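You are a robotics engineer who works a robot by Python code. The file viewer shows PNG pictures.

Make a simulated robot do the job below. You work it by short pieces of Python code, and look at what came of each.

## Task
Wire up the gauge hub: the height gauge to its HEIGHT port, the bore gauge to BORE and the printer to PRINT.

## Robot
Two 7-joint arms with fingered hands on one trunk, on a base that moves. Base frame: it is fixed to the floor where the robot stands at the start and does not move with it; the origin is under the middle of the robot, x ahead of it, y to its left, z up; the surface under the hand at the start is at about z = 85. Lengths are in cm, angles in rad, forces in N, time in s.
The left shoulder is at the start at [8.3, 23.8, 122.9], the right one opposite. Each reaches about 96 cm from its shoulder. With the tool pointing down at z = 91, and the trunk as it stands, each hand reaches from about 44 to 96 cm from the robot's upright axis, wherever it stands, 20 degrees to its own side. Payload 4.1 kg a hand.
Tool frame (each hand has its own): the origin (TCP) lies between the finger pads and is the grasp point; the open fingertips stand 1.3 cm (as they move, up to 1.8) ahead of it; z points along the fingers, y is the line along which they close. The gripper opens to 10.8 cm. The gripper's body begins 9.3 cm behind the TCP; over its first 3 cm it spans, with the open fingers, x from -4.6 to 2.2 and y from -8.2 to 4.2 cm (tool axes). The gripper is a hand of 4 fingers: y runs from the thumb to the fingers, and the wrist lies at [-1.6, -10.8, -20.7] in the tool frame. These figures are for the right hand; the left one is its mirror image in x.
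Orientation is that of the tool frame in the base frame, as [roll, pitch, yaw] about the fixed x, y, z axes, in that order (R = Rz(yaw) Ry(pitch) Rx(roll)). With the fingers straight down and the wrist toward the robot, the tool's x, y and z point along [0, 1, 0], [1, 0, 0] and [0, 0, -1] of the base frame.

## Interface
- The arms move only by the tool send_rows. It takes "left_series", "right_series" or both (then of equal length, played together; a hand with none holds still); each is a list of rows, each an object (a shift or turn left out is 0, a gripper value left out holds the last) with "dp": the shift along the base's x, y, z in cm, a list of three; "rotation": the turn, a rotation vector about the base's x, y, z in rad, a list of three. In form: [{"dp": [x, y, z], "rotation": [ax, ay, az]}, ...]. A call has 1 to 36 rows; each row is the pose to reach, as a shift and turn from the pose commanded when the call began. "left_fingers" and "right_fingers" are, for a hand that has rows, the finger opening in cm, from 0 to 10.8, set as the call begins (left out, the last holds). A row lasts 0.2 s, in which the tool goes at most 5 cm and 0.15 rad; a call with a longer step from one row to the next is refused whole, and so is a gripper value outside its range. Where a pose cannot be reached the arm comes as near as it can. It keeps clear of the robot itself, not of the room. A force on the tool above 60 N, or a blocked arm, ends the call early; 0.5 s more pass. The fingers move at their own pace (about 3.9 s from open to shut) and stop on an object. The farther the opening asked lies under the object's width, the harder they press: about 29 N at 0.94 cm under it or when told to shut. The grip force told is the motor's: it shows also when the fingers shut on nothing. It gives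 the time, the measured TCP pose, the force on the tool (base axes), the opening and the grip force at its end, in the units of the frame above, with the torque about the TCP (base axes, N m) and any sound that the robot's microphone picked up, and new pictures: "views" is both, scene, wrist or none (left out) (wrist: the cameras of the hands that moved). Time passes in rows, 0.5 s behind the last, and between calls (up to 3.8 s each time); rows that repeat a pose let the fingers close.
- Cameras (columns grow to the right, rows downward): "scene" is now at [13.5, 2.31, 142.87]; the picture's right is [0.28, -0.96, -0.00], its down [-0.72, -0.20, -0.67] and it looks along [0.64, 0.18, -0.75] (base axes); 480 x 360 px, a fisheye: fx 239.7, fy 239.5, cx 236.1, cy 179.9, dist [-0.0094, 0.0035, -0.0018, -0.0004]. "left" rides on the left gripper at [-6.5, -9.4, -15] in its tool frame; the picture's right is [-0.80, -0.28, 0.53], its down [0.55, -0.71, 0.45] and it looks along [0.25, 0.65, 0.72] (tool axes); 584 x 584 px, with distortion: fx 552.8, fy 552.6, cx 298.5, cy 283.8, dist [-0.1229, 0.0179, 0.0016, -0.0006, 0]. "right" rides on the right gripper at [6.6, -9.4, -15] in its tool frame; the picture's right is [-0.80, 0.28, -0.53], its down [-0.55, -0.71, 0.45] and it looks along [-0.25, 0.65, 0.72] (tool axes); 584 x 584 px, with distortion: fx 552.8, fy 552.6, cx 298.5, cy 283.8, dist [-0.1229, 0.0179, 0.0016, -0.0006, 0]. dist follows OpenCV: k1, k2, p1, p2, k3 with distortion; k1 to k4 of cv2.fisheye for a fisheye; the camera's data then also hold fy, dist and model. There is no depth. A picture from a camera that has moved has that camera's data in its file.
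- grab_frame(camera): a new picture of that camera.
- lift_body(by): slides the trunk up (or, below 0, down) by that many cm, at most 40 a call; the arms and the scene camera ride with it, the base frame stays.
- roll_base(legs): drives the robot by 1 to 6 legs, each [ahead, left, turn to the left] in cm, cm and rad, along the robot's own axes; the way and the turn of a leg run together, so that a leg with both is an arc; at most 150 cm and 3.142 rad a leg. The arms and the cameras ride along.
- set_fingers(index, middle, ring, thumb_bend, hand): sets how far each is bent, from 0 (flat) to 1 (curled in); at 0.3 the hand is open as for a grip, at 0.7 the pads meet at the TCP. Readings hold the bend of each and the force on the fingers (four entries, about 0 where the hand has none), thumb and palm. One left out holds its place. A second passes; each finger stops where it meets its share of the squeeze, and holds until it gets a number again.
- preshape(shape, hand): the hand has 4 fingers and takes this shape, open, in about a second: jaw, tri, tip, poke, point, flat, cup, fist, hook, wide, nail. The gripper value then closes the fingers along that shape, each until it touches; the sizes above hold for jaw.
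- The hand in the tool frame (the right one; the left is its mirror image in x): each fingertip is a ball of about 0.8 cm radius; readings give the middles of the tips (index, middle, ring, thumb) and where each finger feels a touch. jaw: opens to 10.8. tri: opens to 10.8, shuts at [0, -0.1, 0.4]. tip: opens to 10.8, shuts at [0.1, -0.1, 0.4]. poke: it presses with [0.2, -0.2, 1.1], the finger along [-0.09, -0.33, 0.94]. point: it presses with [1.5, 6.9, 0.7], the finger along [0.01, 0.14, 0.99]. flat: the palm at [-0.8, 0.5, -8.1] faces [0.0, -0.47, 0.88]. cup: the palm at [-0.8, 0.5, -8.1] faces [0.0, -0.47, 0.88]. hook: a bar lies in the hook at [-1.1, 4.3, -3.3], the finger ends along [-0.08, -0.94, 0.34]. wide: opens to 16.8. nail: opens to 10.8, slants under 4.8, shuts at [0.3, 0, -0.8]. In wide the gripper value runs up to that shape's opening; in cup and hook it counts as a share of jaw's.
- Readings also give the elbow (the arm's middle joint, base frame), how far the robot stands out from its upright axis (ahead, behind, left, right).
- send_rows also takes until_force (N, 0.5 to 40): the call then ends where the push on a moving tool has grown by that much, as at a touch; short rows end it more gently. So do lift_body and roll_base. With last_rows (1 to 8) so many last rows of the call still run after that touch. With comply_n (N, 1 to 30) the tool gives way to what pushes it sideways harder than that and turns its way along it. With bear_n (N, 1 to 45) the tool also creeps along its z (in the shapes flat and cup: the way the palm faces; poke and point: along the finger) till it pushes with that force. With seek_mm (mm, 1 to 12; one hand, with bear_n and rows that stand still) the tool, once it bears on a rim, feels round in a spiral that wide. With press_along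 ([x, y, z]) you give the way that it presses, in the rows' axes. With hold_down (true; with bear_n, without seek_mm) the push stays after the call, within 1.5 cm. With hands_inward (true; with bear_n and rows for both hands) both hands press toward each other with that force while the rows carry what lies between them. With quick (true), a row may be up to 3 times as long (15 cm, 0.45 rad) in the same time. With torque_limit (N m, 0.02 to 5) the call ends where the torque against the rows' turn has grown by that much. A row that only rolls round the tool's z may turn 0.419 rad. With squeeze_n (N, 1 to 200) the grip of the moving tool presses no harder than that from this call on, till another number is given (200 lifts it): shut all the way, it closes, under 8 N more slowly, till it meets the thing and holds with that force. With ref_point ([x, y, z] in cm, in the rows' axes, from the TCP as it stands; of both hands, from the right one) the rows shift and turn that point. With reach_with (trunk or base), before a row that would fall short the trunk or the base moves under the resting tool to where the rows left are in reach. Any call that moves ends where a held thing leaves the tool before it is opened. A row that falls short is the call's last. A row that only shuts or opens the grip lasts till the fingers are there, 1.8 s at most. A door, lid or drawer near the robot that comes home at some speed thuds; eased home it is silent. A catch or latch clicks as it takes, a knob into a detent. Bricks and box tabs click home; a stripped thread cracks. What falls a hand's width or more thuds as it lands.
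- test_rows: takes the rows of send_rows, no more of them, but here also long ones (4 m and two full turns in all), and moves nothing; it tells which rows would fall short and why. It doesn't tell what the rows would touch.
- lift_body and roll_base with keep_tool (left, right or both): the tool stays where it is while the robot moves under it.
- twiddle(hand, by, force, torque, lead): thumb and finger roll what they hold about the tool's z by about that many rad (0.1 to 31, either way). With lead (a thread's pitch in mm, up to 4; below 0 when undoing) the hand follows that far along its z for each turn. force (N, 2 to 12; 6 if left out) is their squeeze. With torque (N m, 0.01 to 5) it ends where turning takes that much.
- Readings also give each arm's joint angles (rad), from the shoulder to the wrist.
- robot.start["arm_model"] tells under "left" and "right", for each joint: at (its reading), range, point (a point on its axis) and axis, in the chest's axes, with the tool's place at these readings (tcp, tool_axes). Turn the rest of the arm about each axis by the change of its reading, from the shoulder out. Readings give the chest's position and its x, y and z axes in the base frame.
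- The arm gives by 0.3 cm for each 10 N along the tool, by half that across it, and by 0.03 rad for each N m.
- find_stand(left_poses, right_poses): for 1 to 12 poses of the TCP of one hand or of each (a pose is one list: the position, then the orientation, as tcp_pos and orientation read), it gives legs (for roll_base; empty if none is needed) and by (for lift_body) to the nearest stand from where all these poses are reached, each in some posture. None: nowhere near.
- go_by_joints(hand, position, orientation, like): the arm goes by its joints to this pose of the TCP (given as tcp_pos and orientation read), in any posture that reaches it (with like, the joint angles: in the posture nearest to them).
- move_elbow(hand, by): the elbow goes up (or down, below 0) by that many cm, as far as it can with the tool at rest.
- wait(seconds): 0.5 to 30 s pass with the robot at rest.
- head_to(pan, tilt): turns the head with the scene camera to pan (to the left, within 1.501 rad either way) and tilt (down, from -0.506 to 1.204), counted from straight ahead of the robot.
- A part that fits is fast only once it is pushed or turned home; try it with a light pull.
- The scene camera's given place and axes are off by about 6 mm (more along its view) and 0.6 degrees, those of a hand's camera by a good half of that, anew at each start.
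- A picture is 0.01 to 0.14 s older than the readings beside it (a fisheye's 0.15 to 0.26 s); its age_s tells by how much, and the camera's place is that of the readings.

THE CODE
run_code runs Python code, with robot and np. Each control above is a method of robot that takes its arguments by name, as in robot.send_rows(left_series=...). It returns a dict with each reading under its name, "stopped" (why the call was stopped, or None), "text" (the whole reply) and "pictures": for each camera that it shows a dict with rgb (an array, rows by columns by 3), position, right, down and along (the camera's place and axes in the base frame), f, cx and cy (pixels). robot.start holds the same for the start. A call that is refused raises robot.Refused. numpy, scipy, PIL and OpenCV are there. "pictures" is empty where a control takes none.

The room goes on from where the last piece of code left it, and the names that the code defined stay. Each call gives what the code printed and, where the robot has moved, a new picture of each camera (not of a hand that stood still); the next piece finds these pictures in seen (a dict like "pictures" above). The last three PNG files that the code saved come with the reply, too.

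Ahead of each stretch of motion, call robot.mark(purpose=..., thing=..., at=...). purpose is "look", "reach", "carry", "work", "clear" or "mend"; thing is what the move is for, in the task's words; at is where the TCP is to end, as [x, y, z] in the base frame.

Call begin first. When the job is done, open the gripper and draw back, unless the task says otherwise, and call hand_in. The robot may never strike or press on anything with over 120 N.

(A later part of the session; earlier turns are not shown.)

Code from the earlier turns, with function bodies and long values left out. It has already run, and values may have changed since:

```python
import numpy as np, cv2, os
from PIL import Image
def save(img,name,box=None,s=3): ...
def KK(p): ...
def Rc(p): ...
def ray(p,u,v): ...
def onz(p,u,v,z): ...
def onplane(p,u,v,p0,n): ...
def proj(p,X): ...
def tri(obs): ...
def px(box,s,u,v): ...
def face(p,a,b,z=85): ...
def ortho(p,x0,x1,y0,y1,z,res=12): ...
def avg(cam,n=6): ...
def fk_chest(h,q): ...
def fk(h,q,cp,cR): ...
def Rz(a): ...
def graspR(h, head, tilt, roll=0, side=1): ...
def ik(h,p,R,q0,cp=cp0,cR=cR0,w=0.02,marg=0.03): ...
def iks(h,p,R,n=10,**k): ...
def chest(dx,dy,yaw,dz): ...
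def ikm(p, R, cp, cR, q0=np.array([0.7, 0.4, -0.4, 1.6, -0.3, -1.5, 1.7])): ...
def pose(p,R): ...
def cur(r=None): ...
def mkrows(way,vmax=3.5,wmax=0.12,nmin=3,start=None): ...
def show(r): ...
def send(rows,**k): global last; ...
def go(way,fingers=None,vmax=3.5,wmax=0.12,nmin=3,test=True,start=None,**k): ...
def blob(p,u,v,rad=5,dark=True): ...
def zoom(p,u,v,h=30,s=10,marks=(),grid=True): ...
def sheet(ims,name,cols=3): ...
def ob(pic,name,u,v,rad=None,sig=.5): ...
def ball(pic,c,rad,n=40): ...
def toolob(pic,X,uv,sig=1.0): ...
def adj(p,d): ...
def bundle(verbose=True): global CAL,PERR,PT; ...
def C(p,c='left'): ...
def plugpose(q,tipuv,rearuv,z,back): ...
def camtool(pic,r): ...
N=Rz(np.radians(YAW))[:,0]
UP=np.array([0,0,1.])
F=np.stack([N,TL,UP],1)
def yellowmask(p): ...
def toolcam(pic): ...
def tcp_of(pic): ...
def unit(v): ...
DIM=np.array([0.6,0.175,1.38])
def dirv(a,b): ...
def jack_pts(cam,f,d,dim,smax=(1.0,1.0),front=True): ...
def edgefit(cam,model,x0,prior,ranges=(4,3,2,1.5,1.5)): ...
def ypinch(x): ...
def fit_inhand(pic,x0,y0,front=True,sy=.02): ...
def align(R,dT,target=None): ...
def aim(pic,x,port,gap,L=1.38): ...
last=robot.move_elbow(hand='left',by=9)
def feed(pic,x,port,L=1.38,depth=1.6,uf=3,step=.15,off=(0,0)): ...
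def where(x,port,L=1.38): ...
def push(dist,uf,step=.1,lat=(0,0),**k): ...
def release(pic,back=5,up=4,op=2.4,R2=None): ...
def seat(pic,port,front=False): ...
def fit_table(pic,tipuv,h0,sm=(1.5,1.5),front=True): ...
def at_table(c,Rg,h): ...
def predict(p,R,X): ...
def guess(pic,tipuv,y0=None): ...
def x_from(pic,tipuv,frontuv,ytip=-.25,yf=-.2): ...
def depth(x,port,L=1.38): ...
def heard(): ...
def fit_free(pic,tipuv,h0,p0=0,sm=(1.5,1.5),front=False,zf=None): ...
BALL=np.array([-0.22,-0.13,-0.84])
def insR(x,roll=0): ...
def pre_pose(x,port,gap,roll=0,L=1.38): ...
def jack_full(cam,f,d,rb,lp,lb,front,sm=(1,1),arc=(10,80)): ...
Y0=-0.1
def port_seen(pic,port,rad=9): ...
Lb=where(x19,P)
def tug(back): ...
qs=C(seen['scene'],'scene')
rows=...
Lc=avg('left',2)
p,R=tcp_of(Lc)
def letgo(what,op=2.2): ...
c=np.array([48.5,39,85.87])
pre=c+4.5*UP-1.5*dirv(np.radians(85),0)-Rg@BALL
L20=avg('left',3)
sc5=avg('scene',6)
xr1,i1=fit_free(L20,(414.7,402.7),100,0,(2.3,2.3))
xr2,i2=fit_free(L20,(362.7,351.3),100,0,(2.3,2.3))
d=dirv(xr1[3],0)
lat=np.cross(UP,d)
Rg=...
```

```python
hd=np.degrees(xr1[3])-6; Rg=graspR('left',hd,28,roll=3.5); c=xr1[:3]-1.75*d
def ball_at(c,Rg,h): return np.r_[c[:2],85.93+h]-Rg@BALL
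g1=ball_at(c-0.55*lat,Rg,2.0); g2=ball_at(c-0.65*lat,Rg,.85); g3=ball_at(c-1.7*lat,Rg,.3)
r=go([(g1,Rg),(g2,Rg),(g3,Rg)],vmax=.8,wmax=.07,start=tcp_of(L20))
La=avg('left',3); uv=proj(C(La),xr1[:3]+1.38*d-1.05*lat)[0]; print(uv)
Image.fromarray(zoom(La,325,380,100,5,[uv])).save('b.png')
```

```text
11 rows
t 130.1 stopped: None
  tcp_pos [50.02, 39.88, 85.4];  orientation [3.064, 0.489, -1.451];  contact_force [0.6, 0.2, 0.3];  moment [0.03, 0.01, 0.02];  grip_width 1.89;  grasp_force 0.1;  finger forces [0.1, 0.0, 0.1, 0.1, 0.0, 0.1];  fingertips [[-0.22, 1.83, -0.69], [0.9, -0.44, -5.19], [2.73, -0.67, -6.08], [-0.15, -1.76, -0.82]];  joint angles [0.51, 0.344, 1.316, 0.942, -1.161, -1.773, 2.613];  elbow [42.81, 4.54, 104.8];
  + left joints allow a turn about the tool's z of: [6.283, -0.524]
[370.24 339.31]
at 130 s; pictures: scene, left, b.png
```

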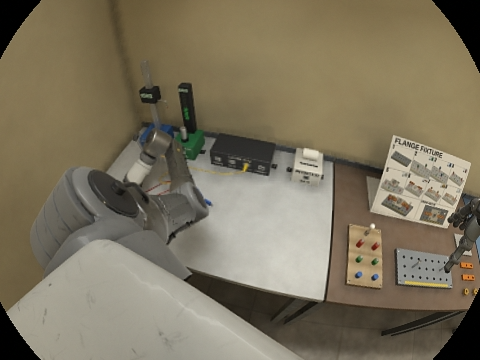

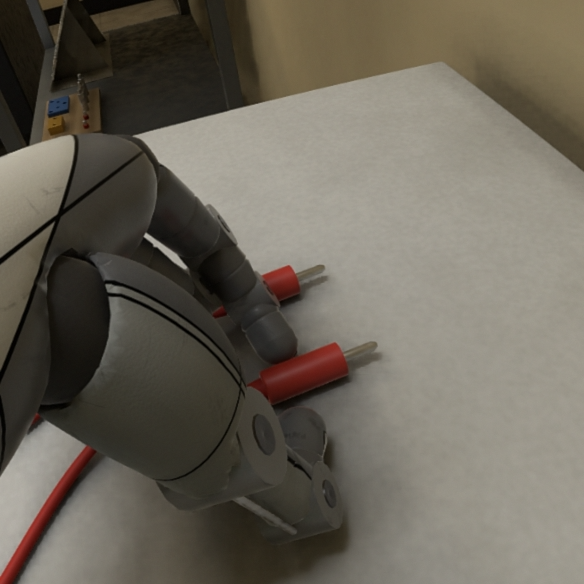

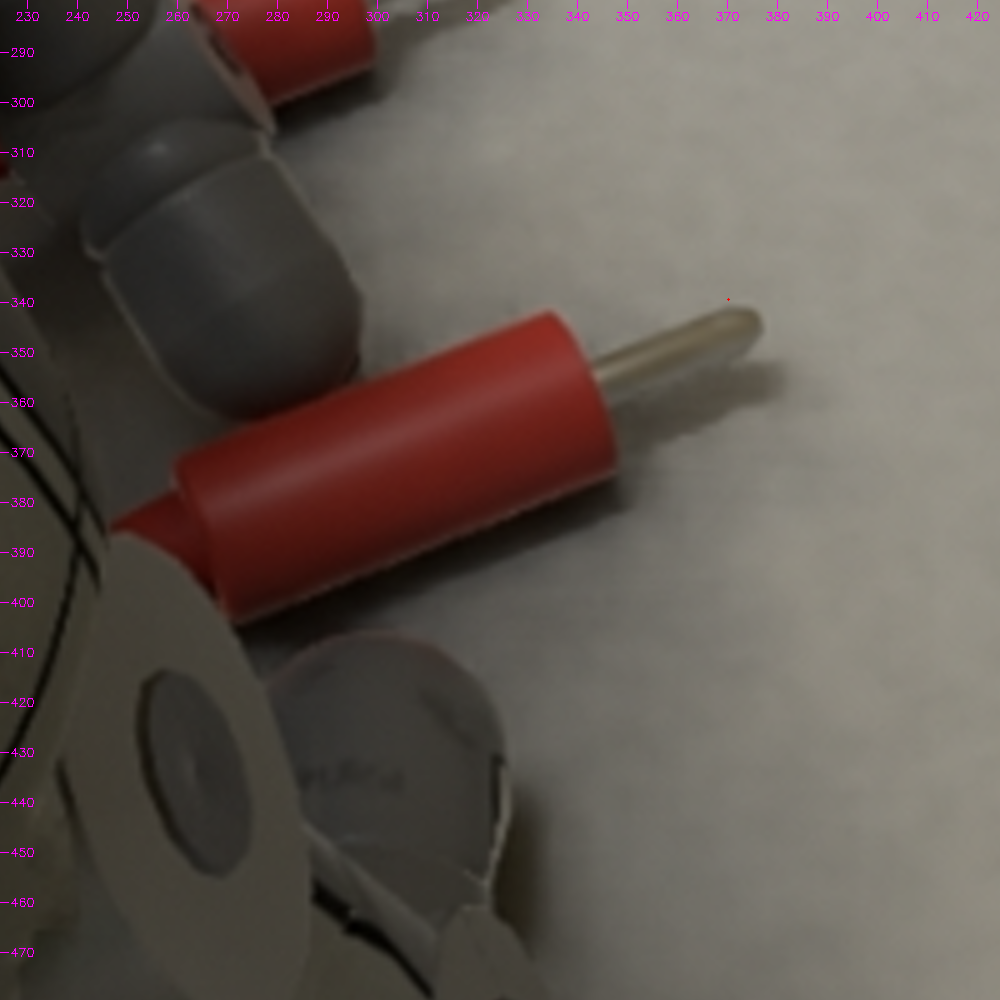

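```python
def to_tool(pic,xw):
    p,R=tcp_of(pic); dT=R.T@dirv(*xw[3:5]); x=np.r_[R.T@(xw[:3]-p),np.arctan2(dT[1],dT[0]),np.arcsin(dT[2]),.59,1.38]
    s=(BALL-x[:3])@dT; print('axis minus ball',x[:3]+s*dT-BALL,'behind front',-s,np.degrees(x[3:5])); return x
xw,im=fit_free(La,(377,344),100,0,(2.3,2.3)); xt_=to_tool(La,xw)
dyaw=np.clip(xw[3]-np.radians(hd+1),-.1,.1); print('dyaw',dyaw)
r=send([dict(dp=[0,0,0],rotation=[0,0,float(dyaw*s)]) for s in (.4,.8,1,1,1,1)],bear_n=3.5)
```

```text
front [49.39 41.57 85.87] [105.95  -2.37] [0.592, 1.402] 0.25248847336599073
axis minus ball [0.11 0.41 0.08] behind front 1.843918355947905 [171.96  30.67]
dyaw 0.1
t 131.5 stopped: None
  tcp_pos [50.1, 40.03, 85.24];  orientation [3.072, 0.483, -1.348];  contact_force [-0.1, -0.4, 3.6];  moment [-0.04, -0.07, -0.03];  grip_width 1.95;  grasp_force 0.1;  finger forces [0.1, 0.0, 0.0, 0.0, 3.7, 0.0];  fingertips [[-0.22, 1.83, -0.69], [0.9, -0.44, -5.19], [2.73, -0.67, -6.08], [-0.15, -1.76, -0.82]];  joint angles [0.534, 0.396, 1.347, 0.855, -1.148, -1.81, 2.709];  elbow [43.75, 6.2, 106.11];
  + left_mean force: [-0.14, -0.03, 3.34]
  + left_touch: [-, -, -, [0.64, -1.98, -0.16]]
  + right_mean force: [-0.11, -0.09, -0.1]
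  + left joints allow a turn about the tool's z of: [6.283, -0.349]
at 132 s; pictures: scene, left
```

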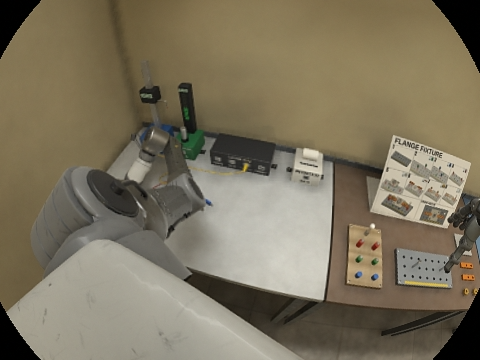

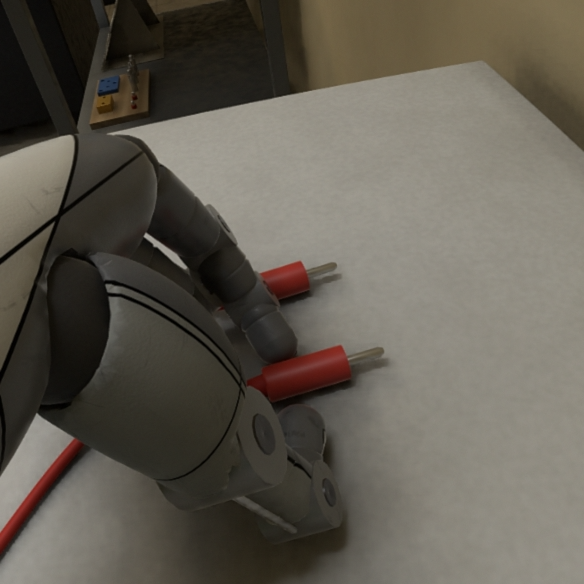

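```python
d=dirv(xw[3],0)
r=send([dict(dp=[0,0,-.05*s],rotation=(-d*.03*s).tolist()) for s in (.5,1,1,1,1,1,1)],left_fingers=0,squeeze_n=6,bear_n=3.5)
La=avg('left',3); xw,im=fit_free(La,(386.5,363),104,0,(1,1)); xa=to_tool(La,xw); xa,im2=fit_inhand(La,xa,Y0,front=False)
sheet([im,im2],'a.png',2)
```

```text
t 133.4 stopped: None
  tcp_pos [49.97, 40.07, 85.05];  orientation [3.098, 0.489, -1.336];  contact_force [0.0, 0.2, 2.7];  moment [0.01, -0.05, 0.03];  grip_width 0.73;  grasp_force 5.8;  finger forces [4.6, 0.0, 0.1, 0.0, 6.3, 0.1];  fingertips [[-0.36, 1.04, -0.76], [0.88, -0.24, -6.05], [2.72, -0.62, -6.81], [-0.2, -1.26, -0.92]];  joint angles [0.531, 0.382, 1.351, 0.887, -1.141, -1.798, 2.705];  elbow [43.89, 5.5, 105.65];
  + left_mean force: [0.61, 0.16, 3.41]
  + left_touch: [[-0.2, 0.52, -0.64], -, -, [0.09, -0.78, -0.58]]
  + right_mean force: [-0.21, -0.07, 0.05]
  + left joints allow a turn about the tool's z of: [6.283, -0.349]
front [50.09 41.92 85.87] [102.06  -1.53] [0.591, 1.397] 0.12114679231259247
axis minus ball [ 0.   -0.13 -0.  ] behind front 1.8868169574492246 [-176.94   29.5 ]
front [-1.77 -0.18  0.36] ang [-176.99   29.59] [0.602, 1.424] rms 0.12 pinch [-0.2  -0.1  -0.53] tip [-2.97 -0.25  1.04]
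at 133 s; pictures: scene, left, a.png
```

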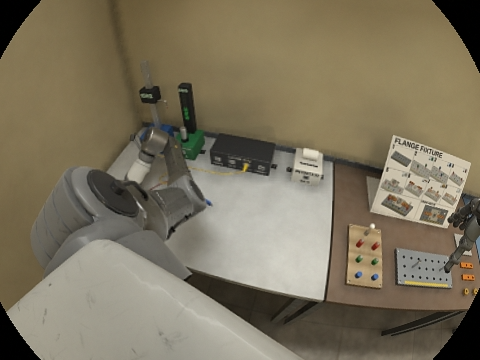

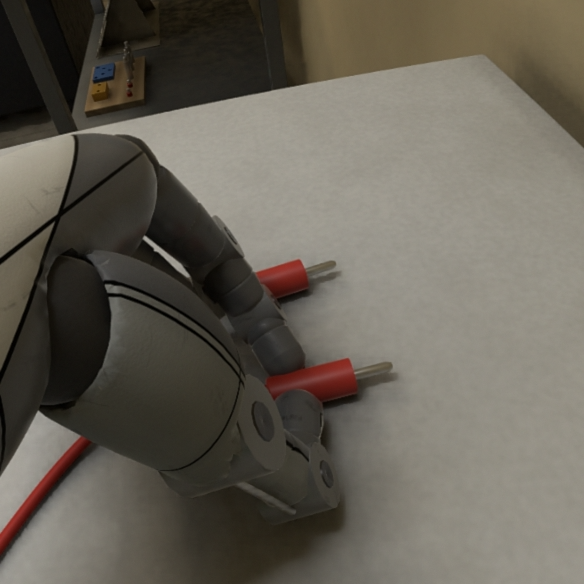

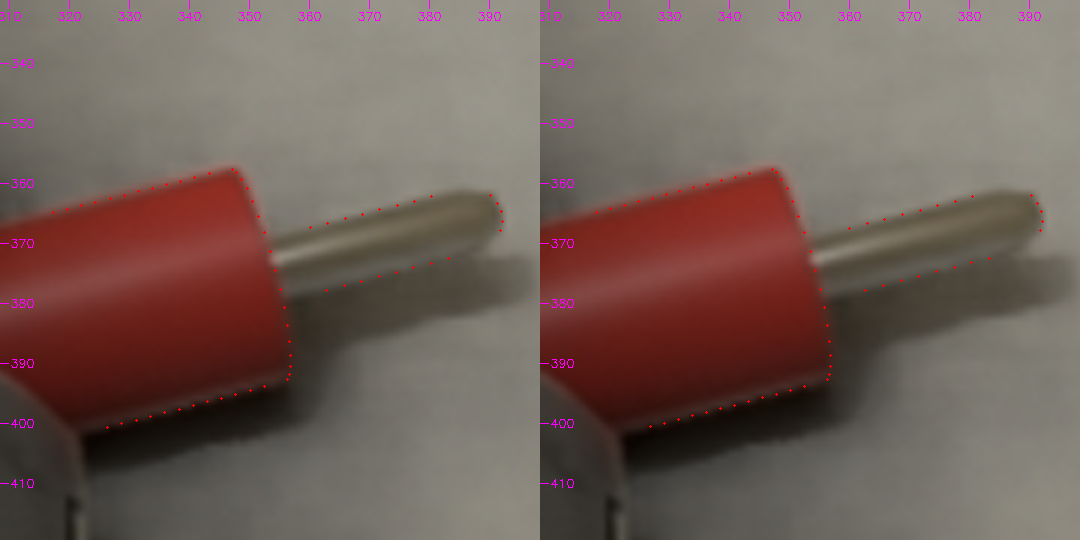

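```python
def y0_now():
    t=np.array(last['left_fingertips']); return (t[0,1]+t[3,1])/2-.13
xa,_=fit_inhand(La,xa,-.22,front=False)
st=tcp_of(La); PB=PT['BORE'].copy(); g_=pre_pose(xa,PB,1.3,2)
way=[(st[0]+1.8*UP,st[1]),(st[0]+[4,-5,6],graspR('left',82,29,2)),(np.array([64,20,91.5]),graspR('left',35,29,2)),(g_[0]-1.8*N+.3*UP,Rz(.04)@g_[1]),g_]
rows=mkrows(way,vmax=2.0,wmax=.1,start=st); print(len(rows),robot.test_rows(left_series=rows)['text'][:80])
robot.mark(purpose='carry',thing="the bore gauge's cable (red) to the BORE port",at=(g_[0]+2.7*N).tolist())
r=send(rows,left_fingers=0,squeeze_n=9)
L21=avg('left',5); x21,im=fit_inhand(L21,xa,y0_now(),front=False); P=port_seen(L21,PB); aim(L21,x21,P,1.2)
uv=proj(C(L21),PB)[0]; sheet([im,zoom(L21,*uv,45,6,[uv])],'a.png',2)
```

```text
front [-1.83 -0.31  0.15] ang [-176.98   29.54] [0.594, 1.406] rms 0.12 pinch [-0.2  -0.22 -0.78] tip [-3.03 -0.37  0.83]
27 every row is in reach
left fingertips at the last pose, as now bent (base frame)
t 140.1 stopped: None
  tcp_pos [71.52, 13.04, 88.16];  orientation [3.105, 0.512, -2.943];  contact_force [0.4, 0.0, 0.5];  moment [-0.01, -0.01, -0.04];  grip_width 0.57;  grasp_force 4.4;  finger forces [3.3, 0.0, 0.0, 0.0, 3.2, 0.0];  fingertips [[-0.36, 1.04, -0.76], [1.0, -0.35, -6.04], [2.72, -0.62, -6.81], [-0.19, -1.21, -0.85]];  joint angles [0.134, 0.199, 0.117, 1.593, -0.634, -1.6, 2.094];  elbow [29.94, 2.01, 97.98];
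  + left_touch: [[-0.11, 0.39, -0.53], -, -, [-0.12, -0.59, -0.68]]
  + left joints allow a turn about the tool's z of: [6.283, -2.967]
front [-1.78 -0.36  0.28] ang [-174.62   28.65] [0.586, 1.386] rms 0.16 pinch [-0.2  -0.21 -0.59] tip [-2.99 -0.48  0.94]
hole seen off by [ 0.01 -0.07 -0.04]
tip now (n,l,z) from port [-1.28 -0.03 -0.34] axis [-2.15  0.61]
at 140 s; pictures: scene, left, a.png
```

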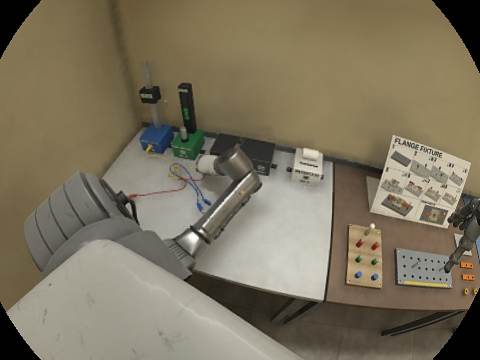

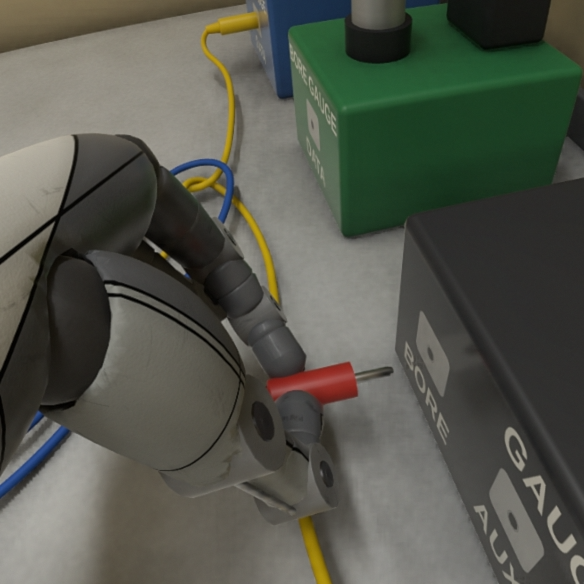

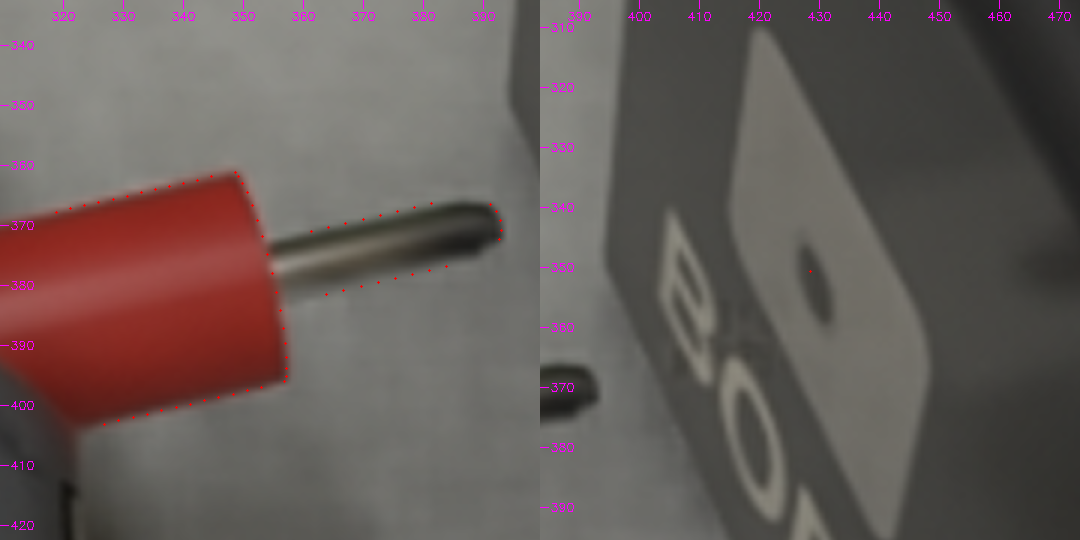

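```python
robot.mark(purpose='work',thing="the red plug into the BORE port",at=(tcp_of(L21)[0]+2.7*N).tolist())
r=feed(L21,x21,P,depth=.75,uf=2.5,step=.12); print(depth(x21,P))
def peek(x,P):
    La=where(x,P); q=C(La); tc=toolcam(La)
    sheet([zoom(La,345,370,60,6),zoom(La,345,370,60,6,list(proj(q,P))+list(proj(tc,jack_pts(tc,x[:3],dirv(*x[3:5]),DIM,front=False)[0])))],'b.png',2); return La
La=peek(x21,P)
```

```text
t 143.1 stopped: stopped in row 10 (left hand): the force on the tool changed by as much as was asked; the commanded pose now lies on the row's line, as far along as the tool got
  tcp_pos [73.18, 13.18, 88.58];  orientation [3.105, 0.503, -2.908];  contact_force [-0.4, 0.0, 0.1];  moment [0.0, -0.01, -0.02];  grip_width 0.6;  grasp_force 5.5;  finger forces [5.0, 0.0, 0.0, 0.0, 4.9, 0.1];  fingertips [[-0.36, 1.04, -0.76], [0.89, -0.29, -6.19], [2.67, -0.44, -6.97], [-0.21, -1.21, -0.94]];  joint angles [0.194, 0.208, 0.136, 1.529, -0.635, -1.618, 2.107];  elbow [31.99, 1.7, 98.49];
  + left_touch: [[-0.24, 0.46, -0.59], -, -, [-0.1, -0.6, -0.67]]
  + left joints allow a turn about the tool's z of: [6.283, -2.793]
  + stopped in row 10 (left hand): the force on the tool changed by as much as was asked; the commanded pose now lies on the row's line, as far along as the tool got
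[ 0.35 -0.24  0.08]
tip (n,l,z) if rigid [ 0.4  -0.    0.04] force (n,l,z) [-0.39  0.07  0.1 ]
at 143 s; pictures: scene, left, b.png
```

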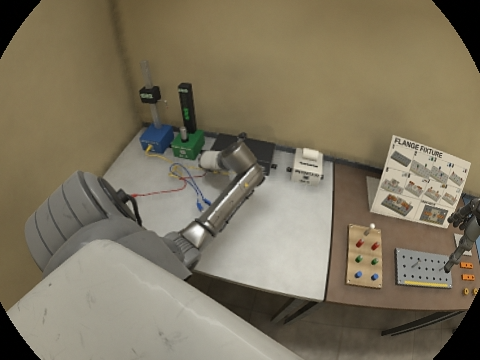

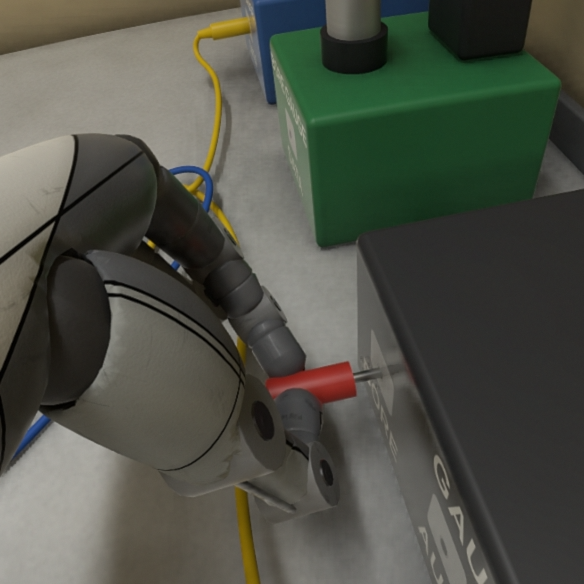

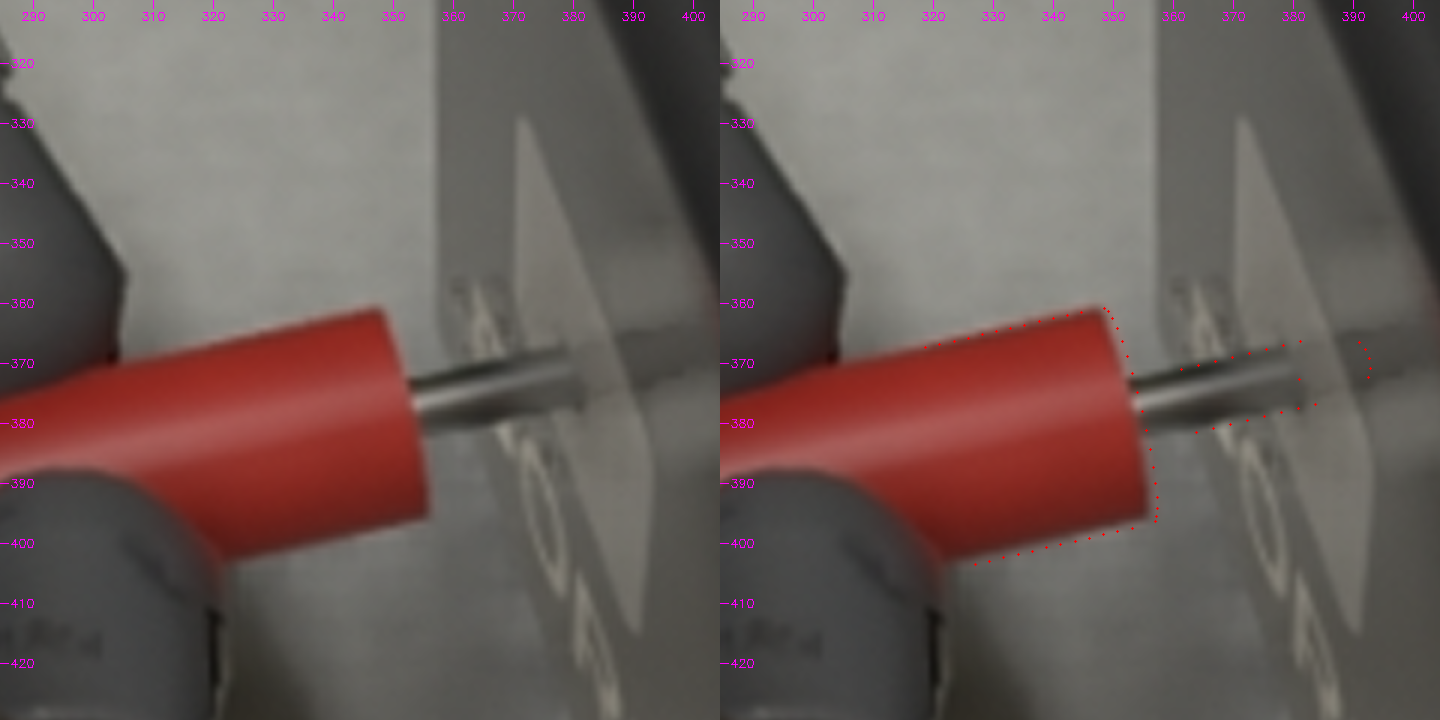

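```python
r=push(0.75,8,step=.15,lat=(0,-.15),left_fingers=0,squeeze_n=14); print(depth(x21,P))
La=peek(x21,P)
```

```text
t 144.6 stopped: None
  tcp_pos [73.82, 13.38, 88.37];  orientation [3.105, 0.501, -2.908];  contact_force [-7.3, -2.1, 0.7];  moment [-0.02, -0.05, -0.06];  grip_width 0.59;  grasp_force 13.8;  finger forces [11.4, 0.0, 0.1, 0.0, 12.7, 0.0];  fingertips [[-0.31, 0.89, -0.8], [0.89, -0.3, -6.27], [2.67, -0.44, -6.97], [-0.21, -1.21, -0.94]];  joint angles [0.208, 0.213, 0.138, 1.503, -0.632, -1.611, 2.11];  elbow [32.55, 1.63, 99.01];
  + left_touch: [[-0.16, 0.53, -0.72], -, -, [-0.28, -0.73, -0.55]]
  + left joints allow a turn about the tool's z of: [6.283, -2.618]
[ 1.02 -0.15 -0.14]
tip (n,l,z) if rigid [0.82 0.07 0.  ] force (n,l,z) [-7.55 -0.83  0.7 ]
at 145 s; pictures: scene, left, b.png
```

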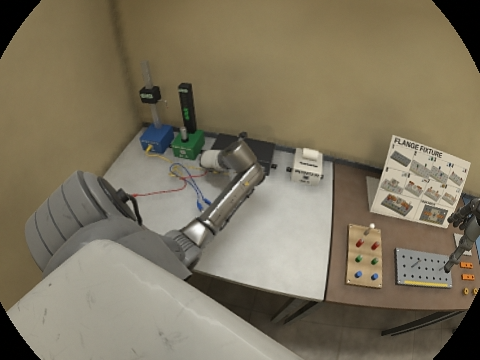

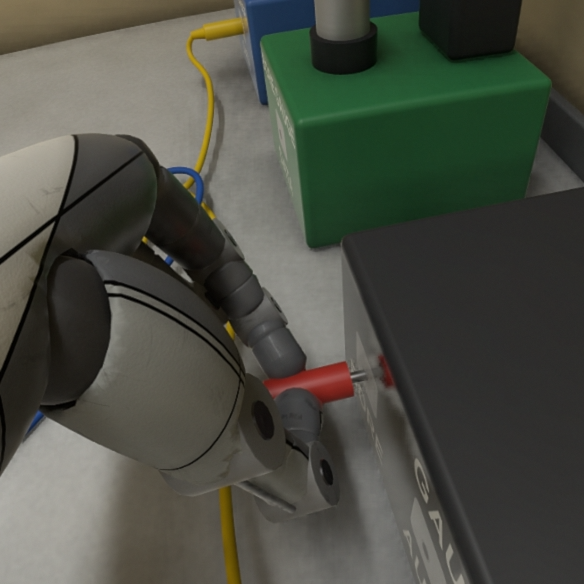

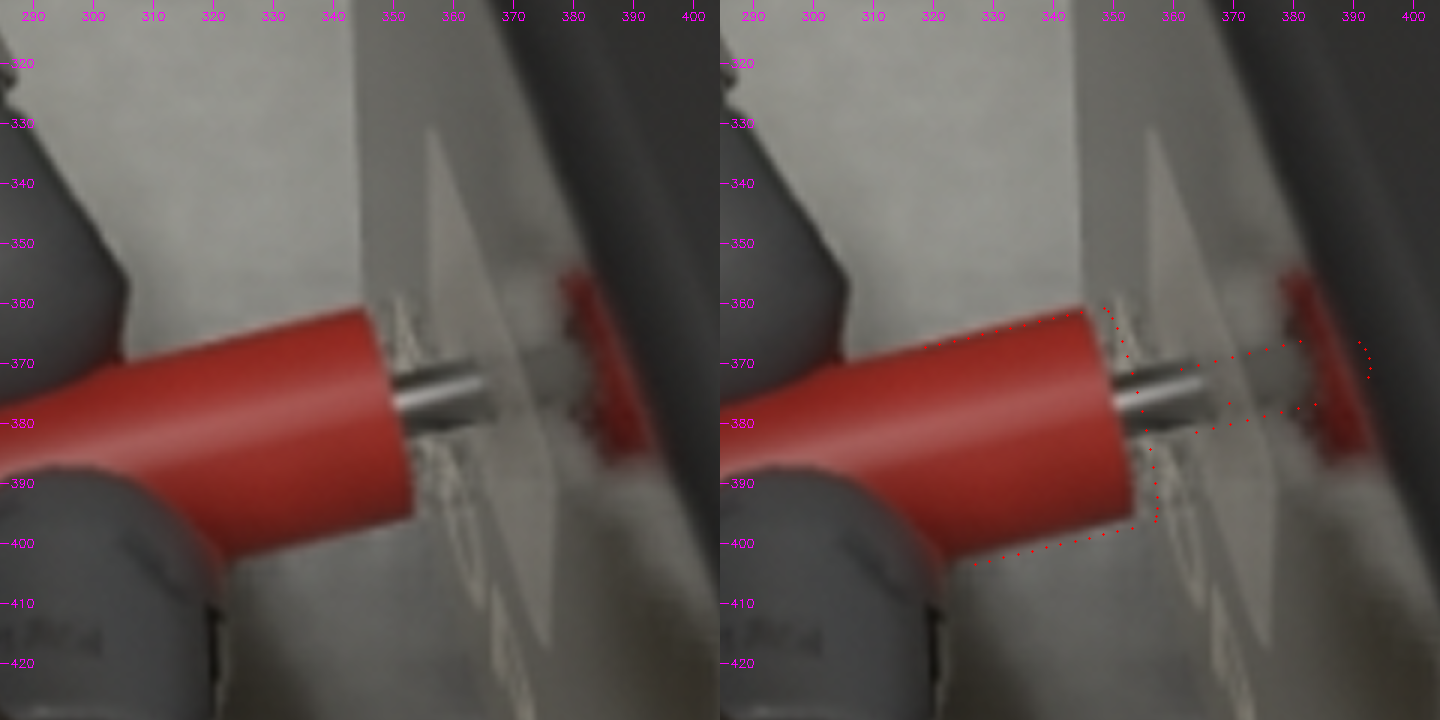

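```python
r=push(0.9,14,step=.15,left_fingers=0,squeeze_n=24); print(depth(x21,P),heard())
def check_pull():
    f=-(F.T@np.array(last['left_contact_force']))[0]; return tug(min(.85,0.3+0.034*max(f,0)))
if heard(): check_pull()
La=peek(x21,P)
```

```text
t 146.3 stopped: None
  tcp_pos [74.44, 13.64, 88.56];  orientation [3.103, 0.5, -2.908];  contact_force [-15.3, -5.2, -0.3];  moment [0.01, -0.04, -0.09];  grip_width 0.58;  grasp_force 24.5;  finger forces [19.4, 0.0, 0.0, 0.0, 23.3, 0.0];  fingertips [[-0.32, 0.75, -0.77], [0.89, -0.3, -6.27], [2.67, -0.44, -6.97], [-0.21, -1.21, -0.94]];  joint angles [0.225, 0.22, 0.141, 1.478, -0.627, -1.606, 2.11];  elbow [33.17, 1.51, 99.04];
  + left_touch: [[-0.32, 0.4, -0.66], -, -, [-0.27, -0.69, -0.42]]
  + left joints allow a turn about the tool's z of: [6.283, -2.618]
  + heard: snap
[1.68 0.   0.05] ['heard: snap']
t 147.6 stopped: None
  tcp_pos [74.24, 13.42, 88.44];  orientation [3.107, 0.502, -2.911];  contact_force [3.9, 0.7, 2.2];  moment [0.0, 0.06, -0.06];  grip_width 0.42;  grasp_force 23.9;  finger forces [21.0, 0.0, 0.0, 0.0, 21.8, 0.0];  fingertips [[-0.32, 0.77, -0.79], [0.89, -0.3, -6.27], [2.67, -0.44, -6.97], [-0.21, -1.21, -0.94]];  joint angles [0.215, 0.213, 0.141, 1.497, -0.632, -1.607, 2.107];  elbow [33.05, 1.4, 98.99];
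  + left_mean force: [3.14, -0.17, 1.56]
  + left_touch: [[-0.2, 0.39, -0.56], -, -, [-0.32, -0.7, -0.41]]
  + right_mean force: [-0.11, -0.02, -0.06]
  + left joints allow a turn about the tool's z of: [6.283, -2.618]
pull [ 3.07 -0.7   1.56]
tip (n,l,z) if rigid [ 1.46 -0.12  0.09] force (n,l,z) [ 3.07 -0.7   1.56]
at 148 s; pictures: scene, left, b.png
```

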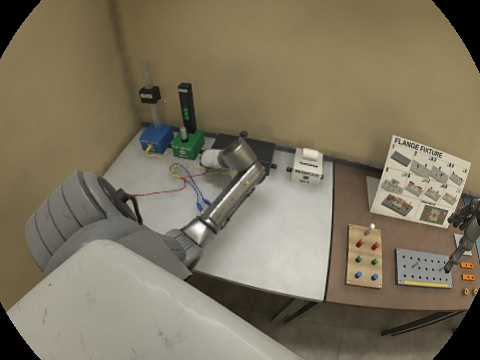

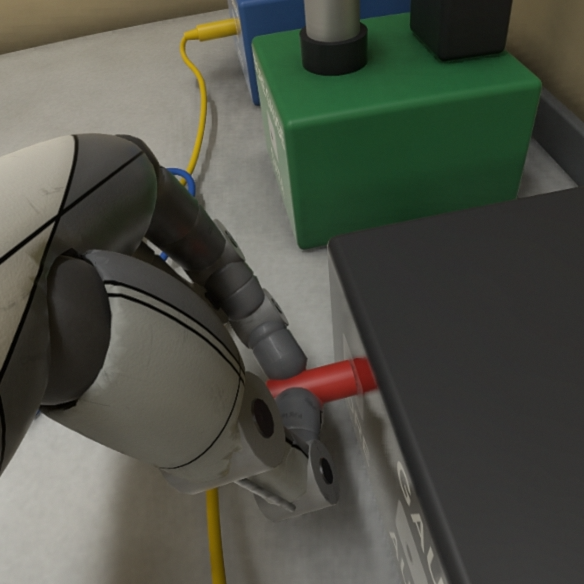

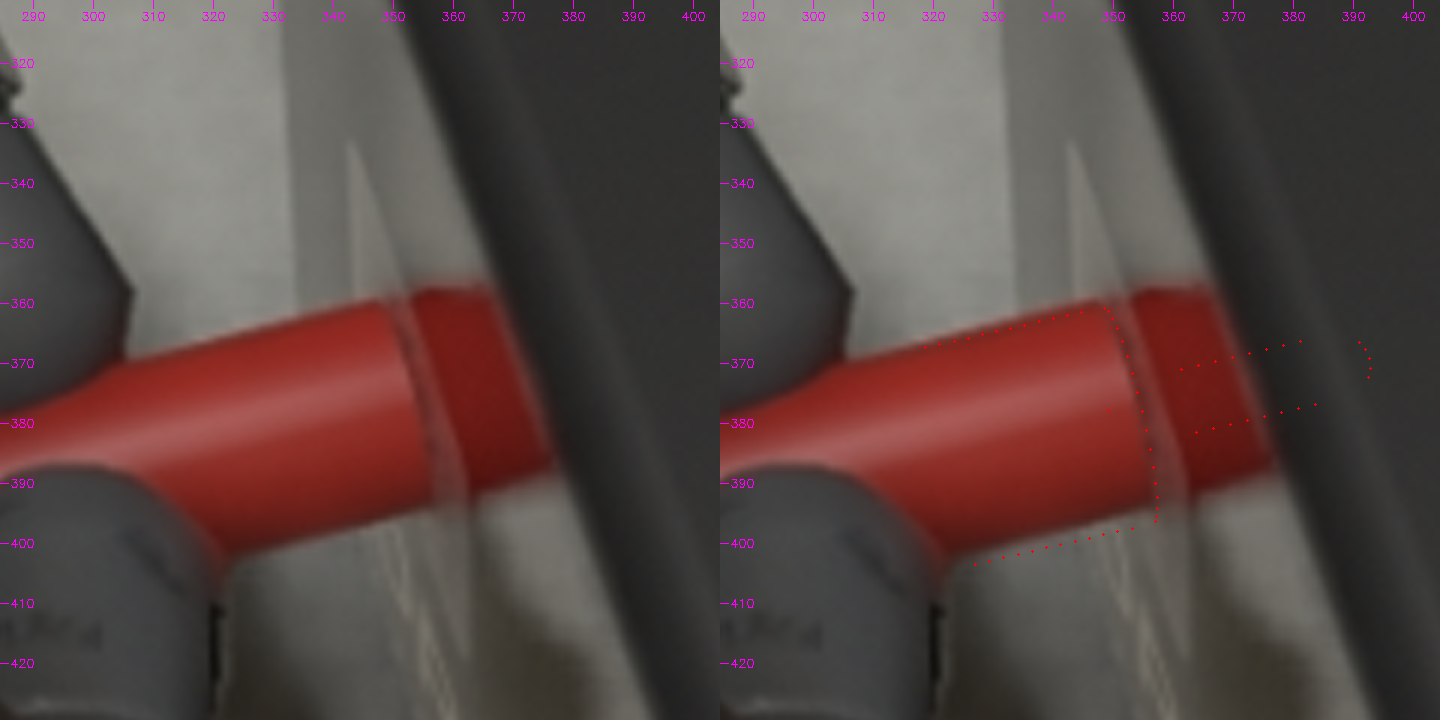

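```python
sc6=avg('scene',8); qs=C(sc6,'scene')
Image.fromarray(zoom(sc6,172,180,56,11)).save('a.png')
Image.fromarray(ortho(qs,38,78,0,50,85.8,20)).save('b.png')
```

```text
at 148 s; pictures: a.png, b.png
```

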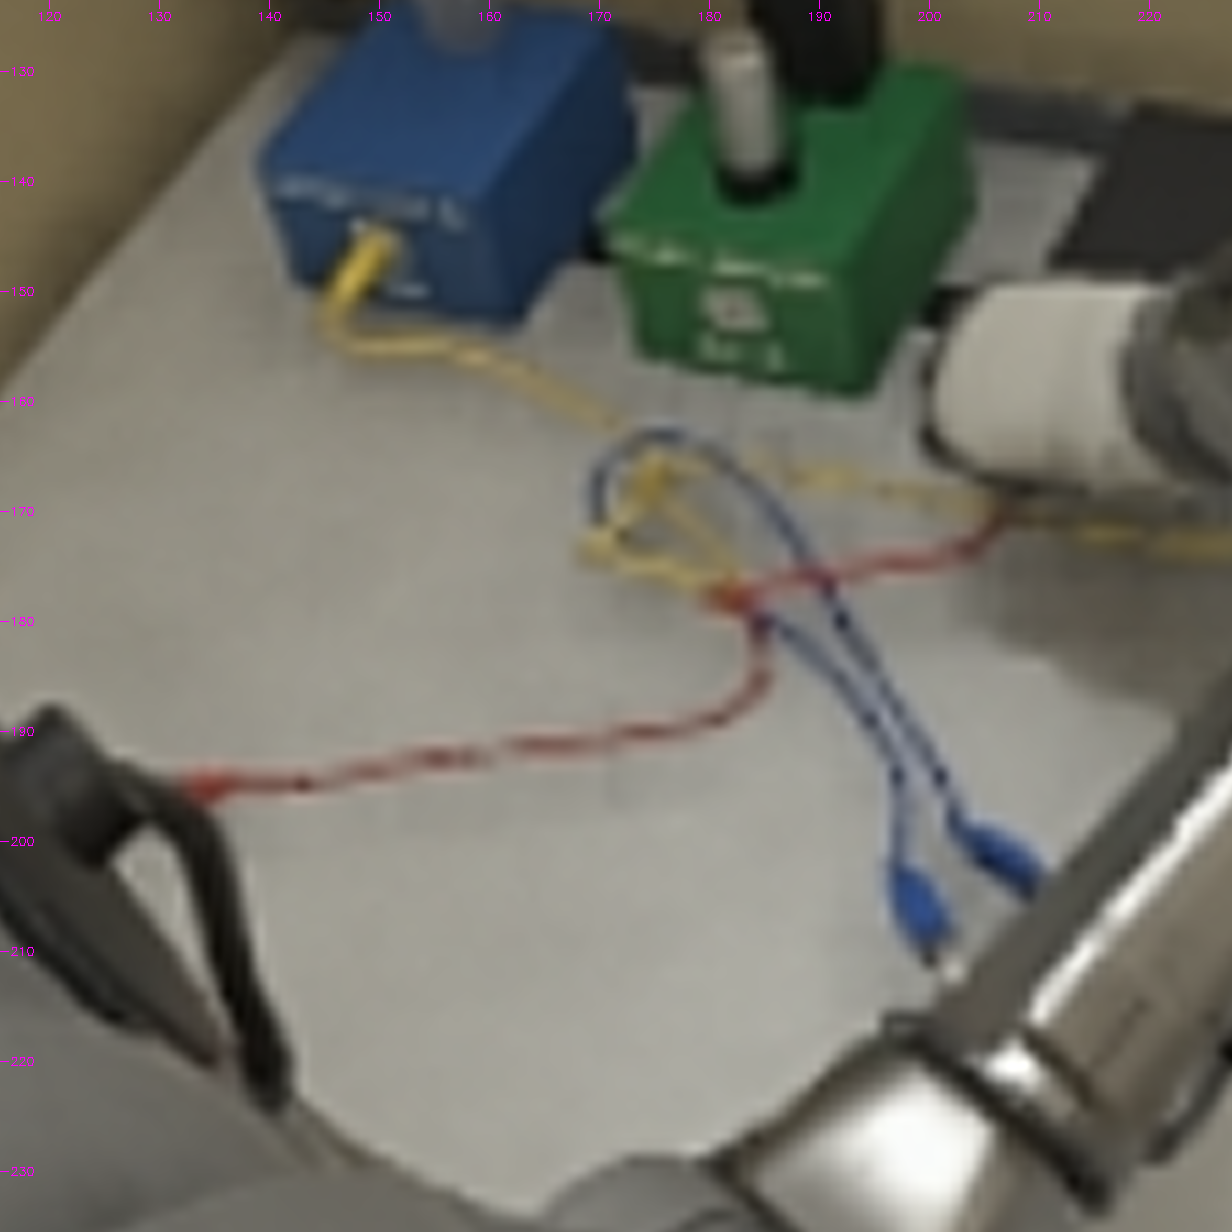

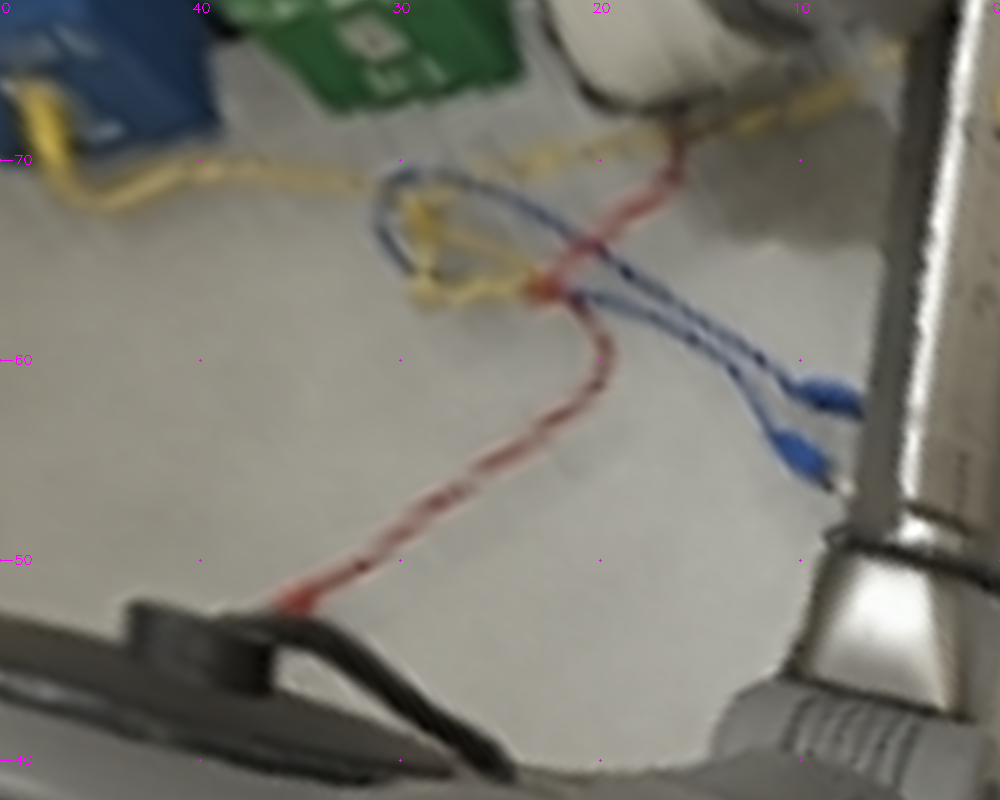

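```python
p,R=tcp_of(La)
Rv=graspR('left',30,30,2); pv=np.array([59,21,93]); print(predict(pv,Rv,[[68,29,86],[63,29,86],[63,21,86],[69,31,86]]))
c=np.array([47.3,36,85.87]); Rg=graspR('left',108,28,1.5); pre=c+4.2*UP-1.2*dirv(np.radians(108),0)-Rg@BALL
print(robot.test_rows(left_series=mkrows([(pv,Rv),(pre,Rg),(c-Rg@BALL,graspR('left',118,28,1.5))],vmax=4,wmax=.14,start=(p,R)))['text'])
letgo("the plug in the BORE port",2.0)
robot.mark(purpose='reach',thing="the bore gauge's cable (its other red plug)",at=(c-Rg@BALL).tolist())
r=go([(p+2.2*UP-.7*N,R),(pv,Rv)],vmax=2.5,wmax=.11,start=(p,R))
L22=avg('left',4); save(L22['rgb'],'a.png',None,2)
```

```text
[[521.14 361.84]
 [421.43 347.93]
 [403.74 497.65]
 [539.3  333.53]]
every row is in reach
left fingertips at the last pose, as now bent (base frame): [[46.3, 35.7, 85.8], [49.1, 33.0, 90.0], [50.2, 31.4, 89.8], [48.1, 36.5, 85.7]]
t 149.9 stopped: None
  tcp_pos [74.26, 13.4, 88.44];  orientation [3.106, 0.503, -2.909];  contact_force [0.8, 0.7, -0.4];  moment [-0.01, 0.0, 0.02];  grip_width 2.07;  grasp_force 0.1;  finger forces [0.1, 0.0, 0.0, 0.0, 0.0, 0.1];  fingertips [[-0.22, 1.81, -0.79], [0.87, -0.38, -5.2], [2.68, -0.8, -6.0], [0.06, -1.95, -0.85]];  joint angles [0.216, 0.213, 0.143, 1.494, -0.632, -1.606, 2.108];  elbow [33.14, 1.71, 98.79];
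  + left_mean force: [0.69, 0.36, 0.86]
  + right_mean force: [0.18, 0.04, 0.08]
  + left joints allow a turn about the tool's z of: [6.283, -2.618]
11 rows
t 152.6 stopped: None
  tcp_pos [59.1, 20.99, 92.88];  orientation [3.1, 0.526, -2.643];  contact_force [0.1, -0.1, 0.0];  moment [0.0, 0.02, -0.05];  grip_width 2.02;  grasp_force 0.1;  finger forces [0.1, 0.1, 0.0, 0.0, 0.0, 0.0];  fingertips [[-0.22, 1.81, -0.79], [0.83, -0.36, -5.11], [2.68, -0.8, -6.0], [0.06, -1.95, -0.85]];  joint angles [-0.021, 0.152, 0.274, 1.899, -0.71, -1.815, 2.065];  elbow [23.49, 2.66, 96.8];
  + left joints allow a turn about the tool's z of: [6.283, -3.316]
at 153 s; pictures: scene, left, a.png
```

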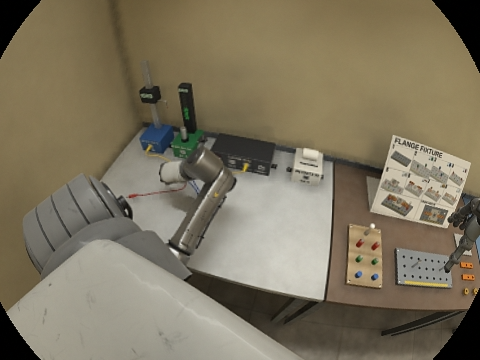

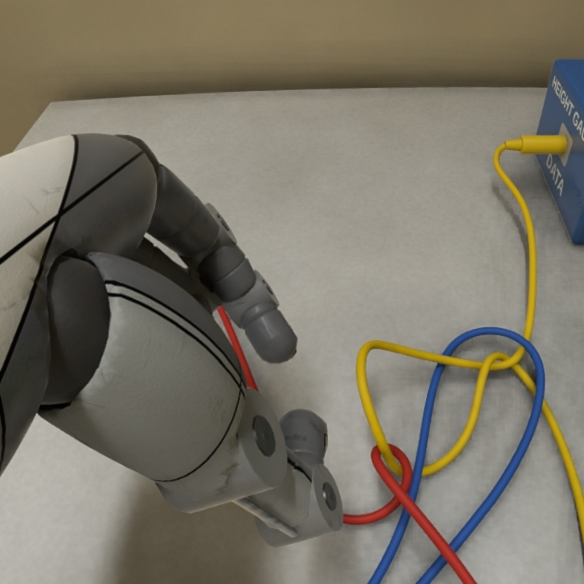

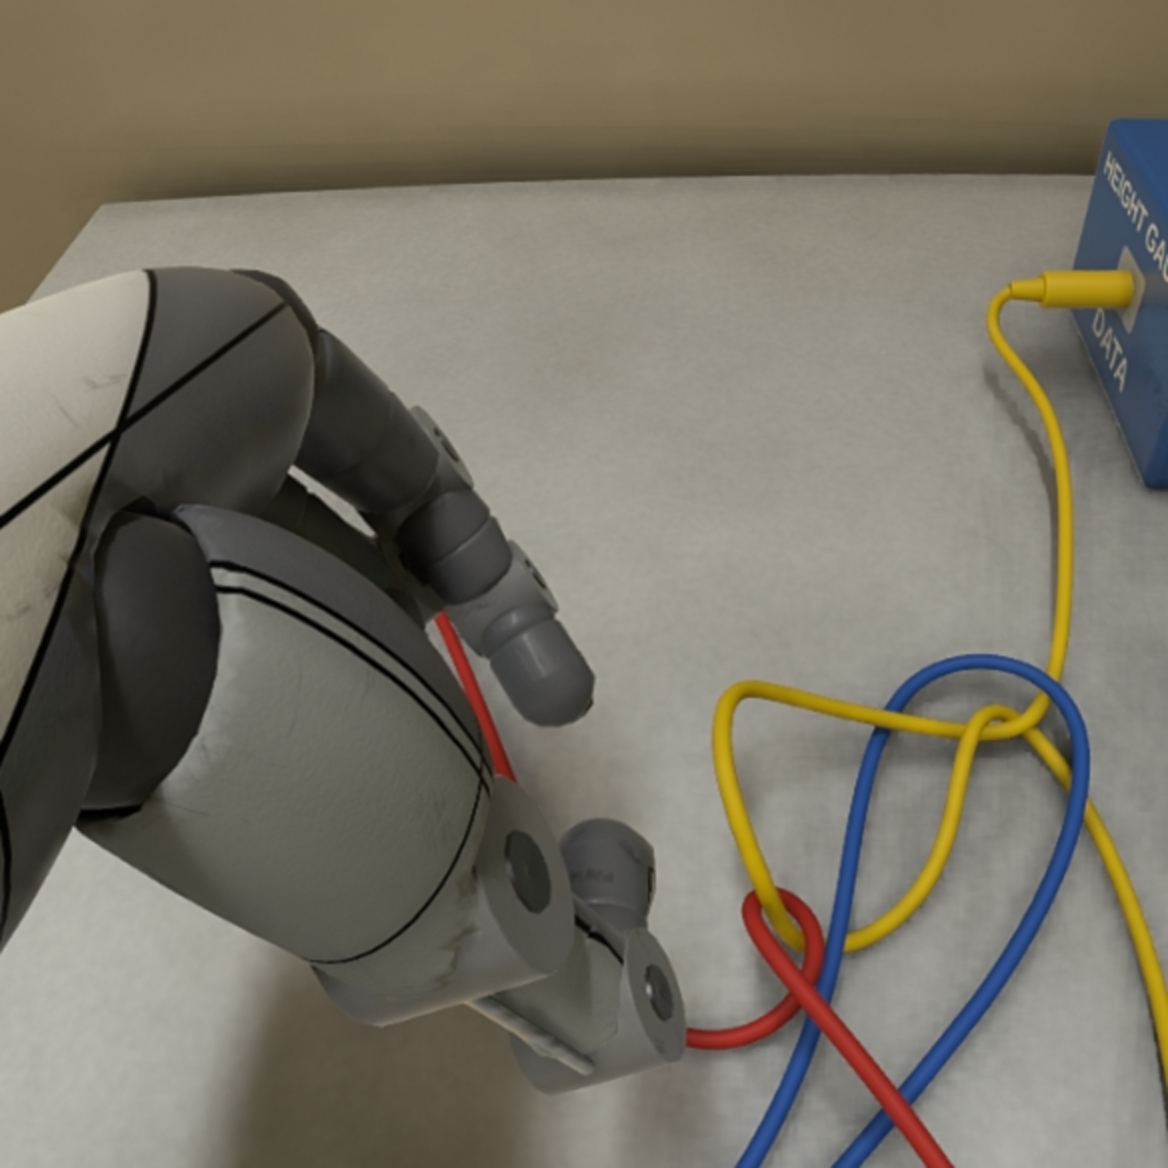

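```python
r=go([(pre,Rg)],vmax=2.5,wmax=.11,start=tcp_of(L22))
L23=avg('left',3); Image.fromarray(zoom(L23,370,420,100,5)).save('b.png')
```

```text
18 rows
t 156.7 stopped: None
  tcp_pos [47.33, 35.06, 88.96];  orientation [3.114, 0.488, -1.269];  contact_force [0.5, 0.9, 0.4];  moment [0.01, 0.02, -0.02];  grip_width 2.02;  grasp_force 0.0;  finger forces [0.0, 0.1, 0.0, 0.0, 0.0, 0.0];  fingertips [[-0.22, 1.81, -0.79], [0.83, -0.36, -5.11], [2.68, -0.8, -6.0], [0.06, -1.95, -0.85]];  joint angles [0.482, 0.243, 1.253, 1.225, -1.105, -1.986, 2.615];  elbow [41.71, 1.3, 102.92];
  + left joints allow a turn about the tool's z of: [6.283, -0.698]
at 157 s; pictures: scene, left, b.png
```

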